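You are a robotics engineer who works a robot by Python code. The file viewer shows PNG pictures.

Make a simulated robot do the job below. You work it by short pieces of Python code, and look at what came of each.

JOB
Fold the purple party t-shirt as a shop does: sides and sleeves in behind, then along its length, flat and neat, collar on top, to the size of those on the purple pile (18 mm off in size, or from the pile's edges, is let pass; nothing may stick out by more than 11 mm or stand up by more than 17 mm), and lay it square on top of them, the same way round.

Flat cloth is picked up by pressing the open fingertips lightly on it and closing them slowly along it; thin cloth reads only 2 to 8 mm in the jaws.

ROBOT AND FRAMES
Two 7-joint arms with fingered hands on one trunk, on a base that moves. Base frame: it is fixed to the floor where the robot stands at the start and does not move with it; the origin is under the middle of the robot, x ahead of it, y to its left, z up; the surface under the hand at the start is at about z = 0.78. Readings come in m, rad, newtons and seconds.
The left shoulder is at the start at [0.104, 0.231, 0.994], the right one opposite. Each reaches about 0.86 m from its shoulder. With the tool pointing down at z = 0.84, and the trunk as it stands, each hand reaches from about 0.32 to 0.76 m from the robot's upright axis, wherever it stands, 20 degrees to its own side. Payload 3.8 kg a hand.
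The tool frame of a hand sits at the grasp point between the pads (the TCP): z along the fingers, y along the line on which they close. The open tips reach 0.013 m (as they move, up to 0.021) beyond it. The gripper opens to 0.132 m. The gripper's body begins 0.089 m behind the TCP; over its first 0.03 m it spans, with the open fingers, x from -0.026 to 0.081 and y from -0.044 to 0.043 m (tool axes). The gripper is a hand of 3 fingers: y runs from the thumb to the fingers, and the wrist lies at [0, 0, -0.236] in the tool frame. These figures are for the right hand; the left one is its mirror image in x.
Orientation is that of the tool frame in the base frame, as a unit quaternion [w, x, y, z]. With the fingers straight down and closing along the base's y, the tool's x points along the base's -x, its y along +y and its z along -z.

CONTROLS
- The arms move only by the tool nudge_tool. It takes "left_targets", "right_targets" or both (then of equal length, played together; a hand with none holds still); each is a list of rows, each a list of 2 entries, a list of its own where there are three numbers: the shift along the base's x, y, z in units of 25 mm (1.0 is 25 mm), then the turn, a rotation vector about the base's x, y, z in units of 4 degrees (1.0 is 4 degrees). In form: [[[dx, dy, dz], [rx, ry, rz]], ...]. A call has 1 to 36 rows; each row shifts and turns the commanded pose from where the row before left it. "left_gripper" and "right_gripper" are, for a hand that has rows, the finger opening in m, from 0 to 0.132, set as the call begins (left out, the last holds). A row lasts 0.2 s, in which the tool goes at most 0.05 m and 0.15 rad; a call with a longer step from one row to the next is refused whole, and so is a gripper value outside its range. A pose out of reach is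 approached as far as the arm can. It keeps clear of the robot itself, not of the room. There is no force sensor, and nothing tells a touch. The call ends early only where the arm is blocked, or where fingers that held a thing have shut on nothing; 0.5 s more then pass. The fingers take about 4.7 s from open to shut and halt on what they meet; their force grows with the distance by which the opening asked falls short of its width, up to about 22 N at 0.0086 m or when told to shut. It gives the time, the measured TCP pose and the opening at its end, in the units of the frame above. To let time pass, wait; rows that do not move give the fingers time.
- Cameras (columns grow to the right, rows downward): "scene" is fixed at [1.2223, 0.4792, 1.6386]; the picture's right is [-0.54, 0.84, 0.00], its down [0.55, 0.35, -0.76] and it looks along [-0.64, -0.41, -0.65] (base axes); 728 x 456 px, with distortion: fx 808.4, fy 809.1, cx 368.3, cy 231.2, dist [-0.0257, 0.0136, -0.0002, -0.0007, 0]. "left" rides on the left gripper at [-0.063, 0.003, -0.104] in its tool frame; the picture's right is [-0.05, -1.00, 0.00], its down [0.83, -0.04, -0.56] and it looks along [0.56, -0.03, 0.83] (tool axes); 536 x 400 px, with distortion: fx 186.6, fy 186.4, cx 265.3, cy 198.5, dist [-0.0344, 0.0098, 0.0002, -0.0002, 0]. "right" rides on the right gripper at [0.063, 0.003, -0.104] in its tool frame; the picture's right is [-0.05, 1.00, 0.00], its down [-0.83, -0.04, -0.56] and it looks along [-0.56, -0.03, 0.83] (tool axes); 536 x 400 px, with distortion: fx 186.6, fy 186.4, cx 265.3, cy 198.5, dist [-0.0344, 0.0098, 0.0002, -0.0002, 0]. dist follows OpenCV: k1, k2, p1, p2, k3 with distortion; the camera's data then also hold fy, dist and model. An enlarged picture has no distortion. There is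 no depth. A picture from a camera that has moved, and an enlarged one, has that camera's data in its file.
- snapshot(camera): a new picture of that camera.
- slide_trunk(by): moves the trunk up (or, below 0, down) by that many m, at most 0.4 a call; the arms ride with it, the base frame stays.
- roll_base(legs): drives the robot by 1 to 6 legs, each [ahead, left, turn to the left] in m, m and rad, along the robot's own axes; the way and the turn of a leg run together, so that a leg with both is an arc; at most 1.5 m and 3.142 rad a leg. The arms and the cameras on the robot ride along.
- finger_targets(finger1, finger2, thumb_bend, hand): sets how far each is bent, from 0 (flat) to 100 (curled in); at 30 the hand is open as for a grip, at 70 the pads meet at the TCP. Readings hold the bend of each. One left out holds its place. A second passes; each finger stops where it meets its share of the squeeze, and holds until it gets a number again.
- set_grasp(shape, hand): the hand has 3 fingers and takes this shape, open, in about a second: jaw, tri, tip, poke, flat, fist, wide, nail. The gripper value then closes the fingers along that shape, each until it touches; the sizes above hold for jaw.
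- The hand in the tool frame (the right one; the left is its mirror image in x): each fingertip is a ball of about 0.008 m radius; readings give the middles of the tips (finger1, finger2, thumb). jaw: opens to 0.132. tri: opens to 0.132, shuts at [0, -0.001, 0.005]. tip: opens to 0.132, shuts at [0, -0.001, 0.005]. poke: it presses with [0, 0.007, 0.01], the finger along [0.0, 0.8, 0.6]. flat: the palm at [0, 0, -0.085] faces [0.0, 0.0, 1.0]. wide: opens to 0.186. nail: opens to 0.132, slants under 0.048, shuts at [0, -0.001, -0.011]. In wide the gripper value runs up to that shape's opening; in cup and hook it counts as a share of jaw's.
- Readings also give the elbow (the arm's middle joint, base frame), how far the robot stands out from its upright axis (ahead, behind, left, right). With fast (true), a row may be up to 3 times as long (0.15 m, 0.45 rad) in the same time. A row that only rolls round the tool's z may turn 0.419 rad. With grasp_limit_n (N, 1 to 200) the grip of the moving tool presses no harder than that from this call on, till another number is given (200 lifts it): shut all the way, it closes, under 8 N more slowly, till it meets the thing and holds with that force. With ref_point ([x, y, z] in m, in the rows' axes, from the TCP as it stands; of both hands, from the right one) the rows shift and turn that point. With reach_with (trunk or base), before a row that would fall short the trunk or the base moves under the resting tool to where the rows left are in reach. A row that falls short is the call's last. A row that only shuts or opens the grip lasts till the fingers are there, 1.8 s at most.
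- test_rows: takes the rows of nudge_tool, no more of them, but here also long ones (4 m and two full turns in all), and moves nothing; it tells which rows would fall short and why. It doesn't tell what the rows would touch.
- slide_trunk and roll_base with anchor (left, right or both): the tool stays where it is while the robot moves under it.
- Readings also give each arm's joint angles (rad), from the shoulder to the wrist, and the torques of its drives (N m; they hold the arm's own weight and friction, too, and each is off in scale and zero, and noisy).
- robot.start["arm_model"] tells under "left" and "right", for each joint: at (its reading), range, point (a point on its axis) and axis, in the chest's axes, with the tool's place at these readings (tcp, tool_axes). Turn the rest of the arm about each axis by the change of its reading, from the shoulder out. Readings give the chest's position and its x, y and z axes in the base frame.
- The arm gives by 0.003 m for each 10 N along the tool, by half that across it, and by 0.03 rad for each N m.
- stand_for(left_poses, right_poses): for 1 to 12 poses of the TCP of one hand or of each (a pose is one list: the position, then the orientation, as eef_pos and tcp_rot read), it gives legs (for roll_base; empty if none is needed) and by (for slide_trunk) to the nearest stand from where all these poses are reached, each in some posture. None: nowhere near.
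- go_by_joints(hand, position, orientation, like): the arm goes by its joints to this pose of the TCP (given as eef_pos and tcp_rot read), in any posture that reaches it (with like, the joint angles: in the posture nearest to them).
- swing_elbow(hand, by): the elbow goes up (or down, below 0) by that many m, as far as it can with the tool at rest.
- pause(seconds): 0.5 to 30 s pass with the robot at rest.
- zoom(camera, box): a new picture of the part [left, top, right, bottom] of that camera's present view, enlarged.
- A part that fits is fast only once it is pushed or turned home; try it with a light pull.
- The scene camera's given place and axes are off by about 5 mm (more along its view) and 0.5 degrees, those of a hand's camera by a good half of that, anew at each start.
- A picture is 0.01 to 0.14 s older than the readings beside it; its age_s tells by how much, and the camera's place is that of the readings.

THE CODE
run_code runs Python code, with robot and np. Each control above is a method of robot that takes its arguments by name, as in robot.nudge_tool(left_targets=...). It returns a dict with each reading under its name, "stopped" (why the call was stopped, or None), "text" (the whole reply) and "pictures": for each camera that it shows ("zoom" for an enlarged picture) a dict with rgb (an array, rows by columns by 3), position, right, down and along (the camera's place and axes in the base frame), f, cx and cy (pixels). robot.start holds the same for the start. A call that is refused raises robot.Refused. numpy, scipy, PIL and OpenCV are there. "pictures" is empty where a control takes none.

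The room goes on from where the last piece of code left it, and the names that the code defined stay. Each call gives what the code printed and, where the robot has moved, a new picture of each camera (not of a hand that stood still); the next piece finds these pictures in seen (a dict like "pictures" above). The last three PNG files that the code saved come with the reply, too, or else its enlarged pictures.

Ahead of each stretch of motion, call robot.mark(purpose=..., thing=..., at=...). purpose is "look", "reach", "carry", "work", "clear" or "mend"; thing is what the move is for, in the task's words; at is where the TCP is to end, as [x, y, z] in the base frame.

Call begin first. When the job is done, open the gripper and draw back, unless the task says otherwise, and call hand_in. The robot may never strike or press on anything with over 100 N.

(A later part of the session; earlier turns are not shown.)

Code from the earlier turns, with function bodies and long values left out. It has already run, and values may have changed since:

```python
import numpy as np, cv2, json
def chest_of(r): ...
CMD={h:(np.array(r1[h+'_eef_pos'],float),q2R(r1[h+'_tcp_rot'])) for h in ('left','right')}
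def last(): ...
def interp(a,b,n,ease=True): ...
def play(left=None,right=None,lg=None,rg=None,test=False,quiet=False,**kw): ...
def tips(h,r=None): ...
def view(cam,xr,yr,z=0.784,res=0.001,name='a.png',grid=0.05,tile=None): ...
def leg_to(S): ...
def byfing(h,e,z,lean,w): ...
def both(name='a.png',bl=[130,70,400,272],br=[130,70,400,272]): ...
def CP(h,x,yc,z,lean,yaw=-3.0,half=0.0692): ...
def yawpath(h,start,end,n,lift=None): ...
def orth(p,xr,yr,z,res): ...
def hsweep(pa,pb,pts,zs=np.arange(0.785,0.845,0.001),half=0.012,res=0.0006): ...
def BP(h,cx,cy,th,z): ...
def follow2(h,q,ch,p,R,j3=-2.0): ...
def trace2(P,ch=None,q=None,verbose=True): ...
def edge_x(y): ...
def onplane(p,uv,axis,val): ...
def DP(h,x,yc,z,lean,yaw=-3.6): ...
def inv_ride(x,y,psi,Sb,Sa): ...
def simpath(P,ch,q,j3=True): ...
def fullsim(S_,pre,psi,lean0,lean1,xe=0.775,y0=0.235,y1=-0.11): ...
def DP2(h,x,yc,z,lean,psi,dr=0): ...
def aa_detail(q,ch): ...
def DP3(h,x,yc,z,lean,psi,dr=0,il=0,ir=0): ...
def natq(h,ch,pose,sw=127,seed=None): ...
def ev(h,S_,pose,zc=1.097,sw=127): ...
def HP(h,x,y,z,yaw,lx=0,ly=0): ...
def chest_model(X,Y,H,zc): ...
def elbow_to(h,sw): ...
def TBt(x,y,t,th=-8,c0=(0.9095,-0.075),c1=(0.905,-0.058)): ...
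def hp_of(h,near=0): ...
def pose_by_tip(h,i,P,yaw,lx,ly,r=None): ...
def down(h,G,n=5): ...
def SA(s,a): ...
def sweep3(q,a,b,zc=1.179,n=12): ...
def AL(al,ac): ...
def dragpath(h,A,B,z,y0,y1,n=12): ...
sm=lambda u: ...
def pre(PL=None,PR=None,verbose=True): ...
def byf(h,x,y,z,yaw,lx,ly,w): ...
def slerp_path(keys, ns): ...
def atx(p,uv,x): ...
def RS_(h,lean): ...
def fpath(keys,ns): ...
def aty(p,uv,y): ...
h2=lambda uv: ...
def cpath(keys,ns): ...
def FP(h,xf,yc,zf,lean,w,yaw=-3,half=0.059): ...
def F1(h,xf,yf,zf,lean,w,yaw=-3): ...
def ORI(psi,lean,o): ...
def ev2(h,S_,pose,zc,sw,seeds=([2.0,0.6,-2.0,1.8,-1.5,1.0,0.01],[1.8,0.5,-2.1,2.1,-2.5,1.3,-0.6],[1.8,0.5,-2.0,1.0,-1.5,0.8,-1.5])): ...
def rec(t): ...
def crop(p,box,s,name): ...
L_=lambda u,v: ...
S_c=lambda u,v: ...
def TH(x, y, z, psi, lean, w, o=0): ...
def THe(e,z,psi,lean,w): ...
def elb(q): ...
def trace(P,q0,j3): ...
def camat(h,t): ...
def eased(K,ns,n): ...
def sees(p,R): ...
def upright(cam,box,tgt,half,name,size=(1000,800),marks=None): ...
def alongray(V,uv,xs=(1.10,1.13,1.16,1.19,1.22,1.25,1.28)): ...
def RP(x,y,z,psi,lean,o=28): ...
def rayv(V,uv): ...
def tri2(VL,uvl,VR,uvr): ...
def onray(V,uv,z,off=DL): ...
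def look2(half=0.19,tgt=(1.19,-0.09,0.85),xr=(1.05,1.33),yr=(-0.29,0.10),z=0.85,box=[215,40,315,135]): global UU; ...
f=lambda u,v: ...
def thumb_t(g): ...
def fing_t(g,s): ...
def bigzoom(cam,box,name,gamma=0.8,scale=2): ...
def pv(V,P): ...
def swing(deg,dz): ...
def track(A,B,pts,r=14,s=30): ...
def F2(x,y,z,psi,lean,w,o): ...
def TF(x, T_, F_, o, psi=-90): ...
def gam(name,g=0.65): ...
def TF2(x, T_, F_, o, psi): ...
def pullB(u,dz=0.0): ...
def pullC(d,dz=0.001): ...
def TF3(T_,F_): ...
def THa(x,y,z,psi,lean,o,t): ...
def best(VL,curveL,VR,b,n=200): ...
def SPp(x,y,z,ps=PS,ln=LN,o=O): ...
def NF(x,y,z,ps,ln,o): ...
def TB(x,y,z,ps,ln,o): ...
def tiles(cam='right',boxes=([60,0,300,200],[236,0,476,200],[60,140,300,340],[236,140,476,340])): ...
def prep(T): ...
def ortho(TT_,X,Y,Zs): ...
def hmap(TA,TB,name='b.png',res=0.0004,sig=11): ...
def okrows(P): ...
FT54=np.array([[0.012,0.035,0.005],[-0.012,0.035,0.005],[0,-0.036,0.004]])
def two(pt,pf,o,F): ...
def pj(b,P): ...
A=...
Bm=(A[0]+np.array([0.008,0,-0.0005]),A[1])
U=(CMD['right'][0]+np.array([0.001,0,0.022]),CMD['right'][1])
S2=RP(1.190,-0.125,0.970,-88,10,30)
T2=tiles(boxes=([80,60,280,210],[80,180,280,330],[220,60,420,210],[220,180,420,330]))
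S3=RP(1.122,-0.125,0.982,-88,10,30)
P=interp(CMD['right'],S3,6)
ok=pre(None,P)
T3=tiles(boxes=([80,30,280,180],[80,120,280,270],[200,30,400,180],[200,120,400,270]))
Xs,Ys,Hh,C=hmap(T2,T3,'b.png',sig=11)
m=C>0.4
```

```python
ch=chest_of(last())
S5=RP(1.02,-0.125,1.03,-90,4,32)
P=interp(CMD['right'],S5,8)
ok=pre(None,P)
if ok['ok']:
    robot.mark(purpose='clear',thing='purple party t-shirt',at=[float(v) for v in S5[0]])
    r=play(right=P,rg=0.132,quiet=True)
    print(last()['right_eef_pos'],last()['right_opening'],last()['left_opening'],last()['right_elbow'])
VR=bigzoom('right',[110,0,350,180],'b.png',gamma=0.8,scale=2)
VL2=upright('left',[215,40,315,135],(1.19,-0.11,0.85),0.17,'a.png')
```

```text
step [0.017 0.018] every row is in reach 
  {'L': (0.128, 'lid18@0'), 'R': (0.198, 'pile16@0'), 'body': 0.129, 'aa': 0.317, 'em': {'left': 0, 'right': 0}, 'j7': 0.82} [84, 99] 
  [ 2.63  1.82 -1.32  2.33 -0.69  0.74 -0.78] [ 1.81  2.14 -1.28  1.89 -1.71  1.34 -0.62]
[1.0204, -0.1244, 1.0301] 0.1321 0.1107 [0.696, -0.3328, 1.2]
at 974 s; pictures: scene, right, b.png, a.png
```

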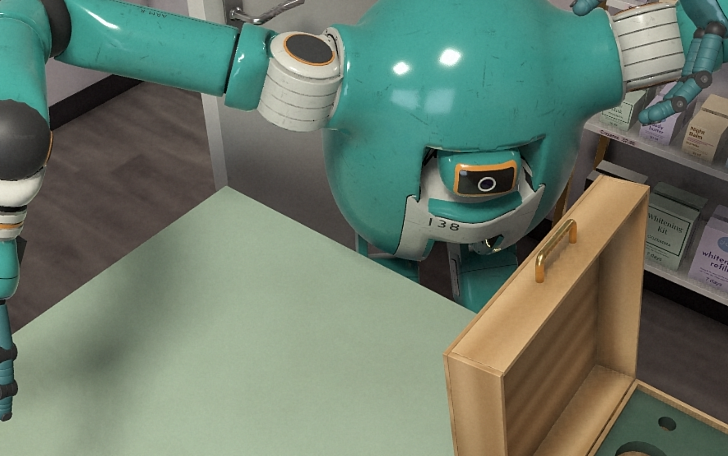

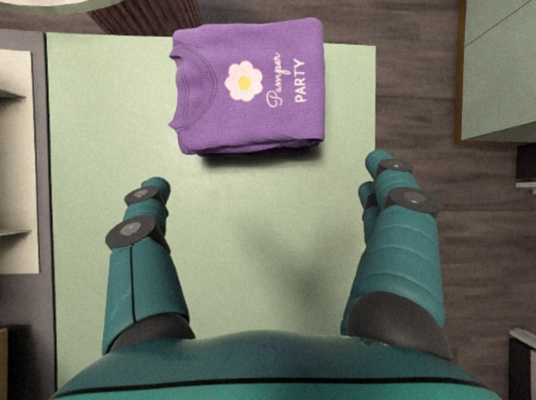

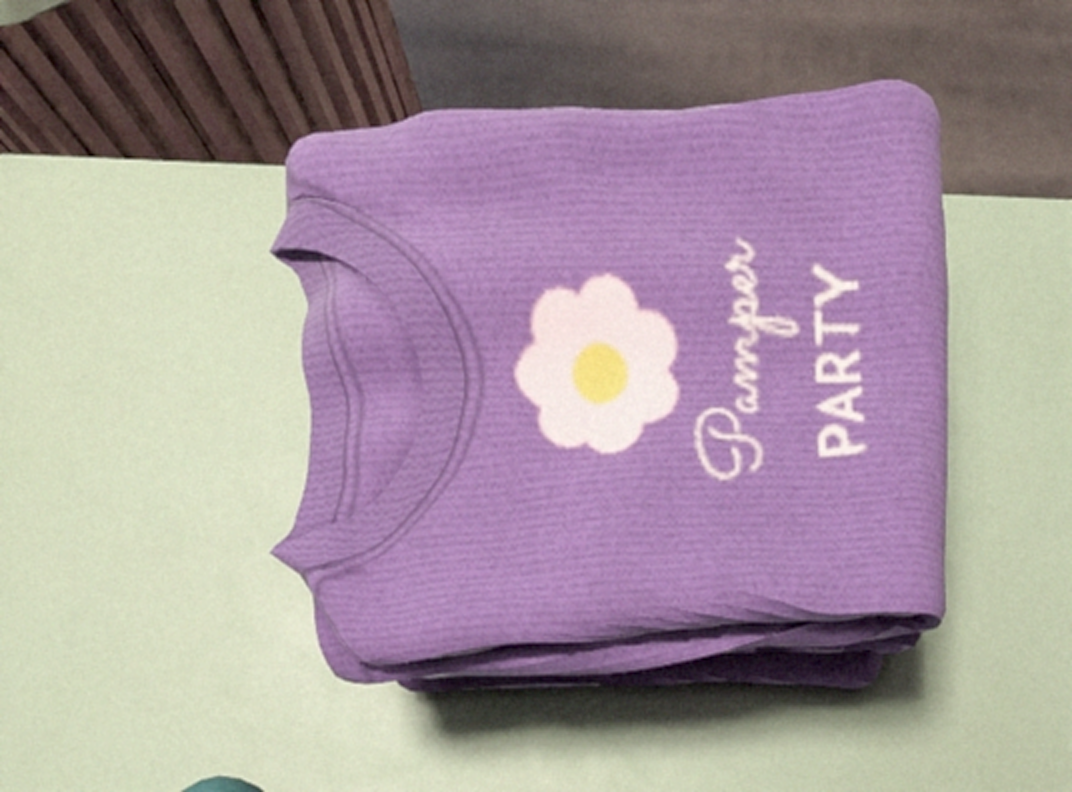

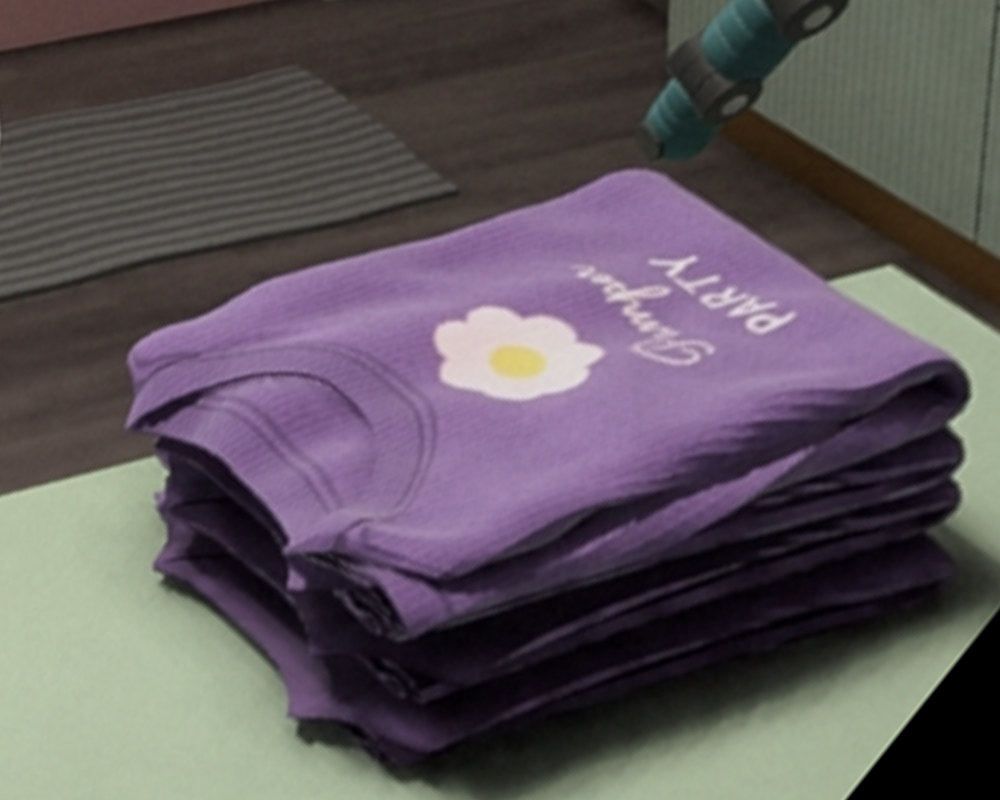

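Request:
hand_in()

```text
Handed in.
```

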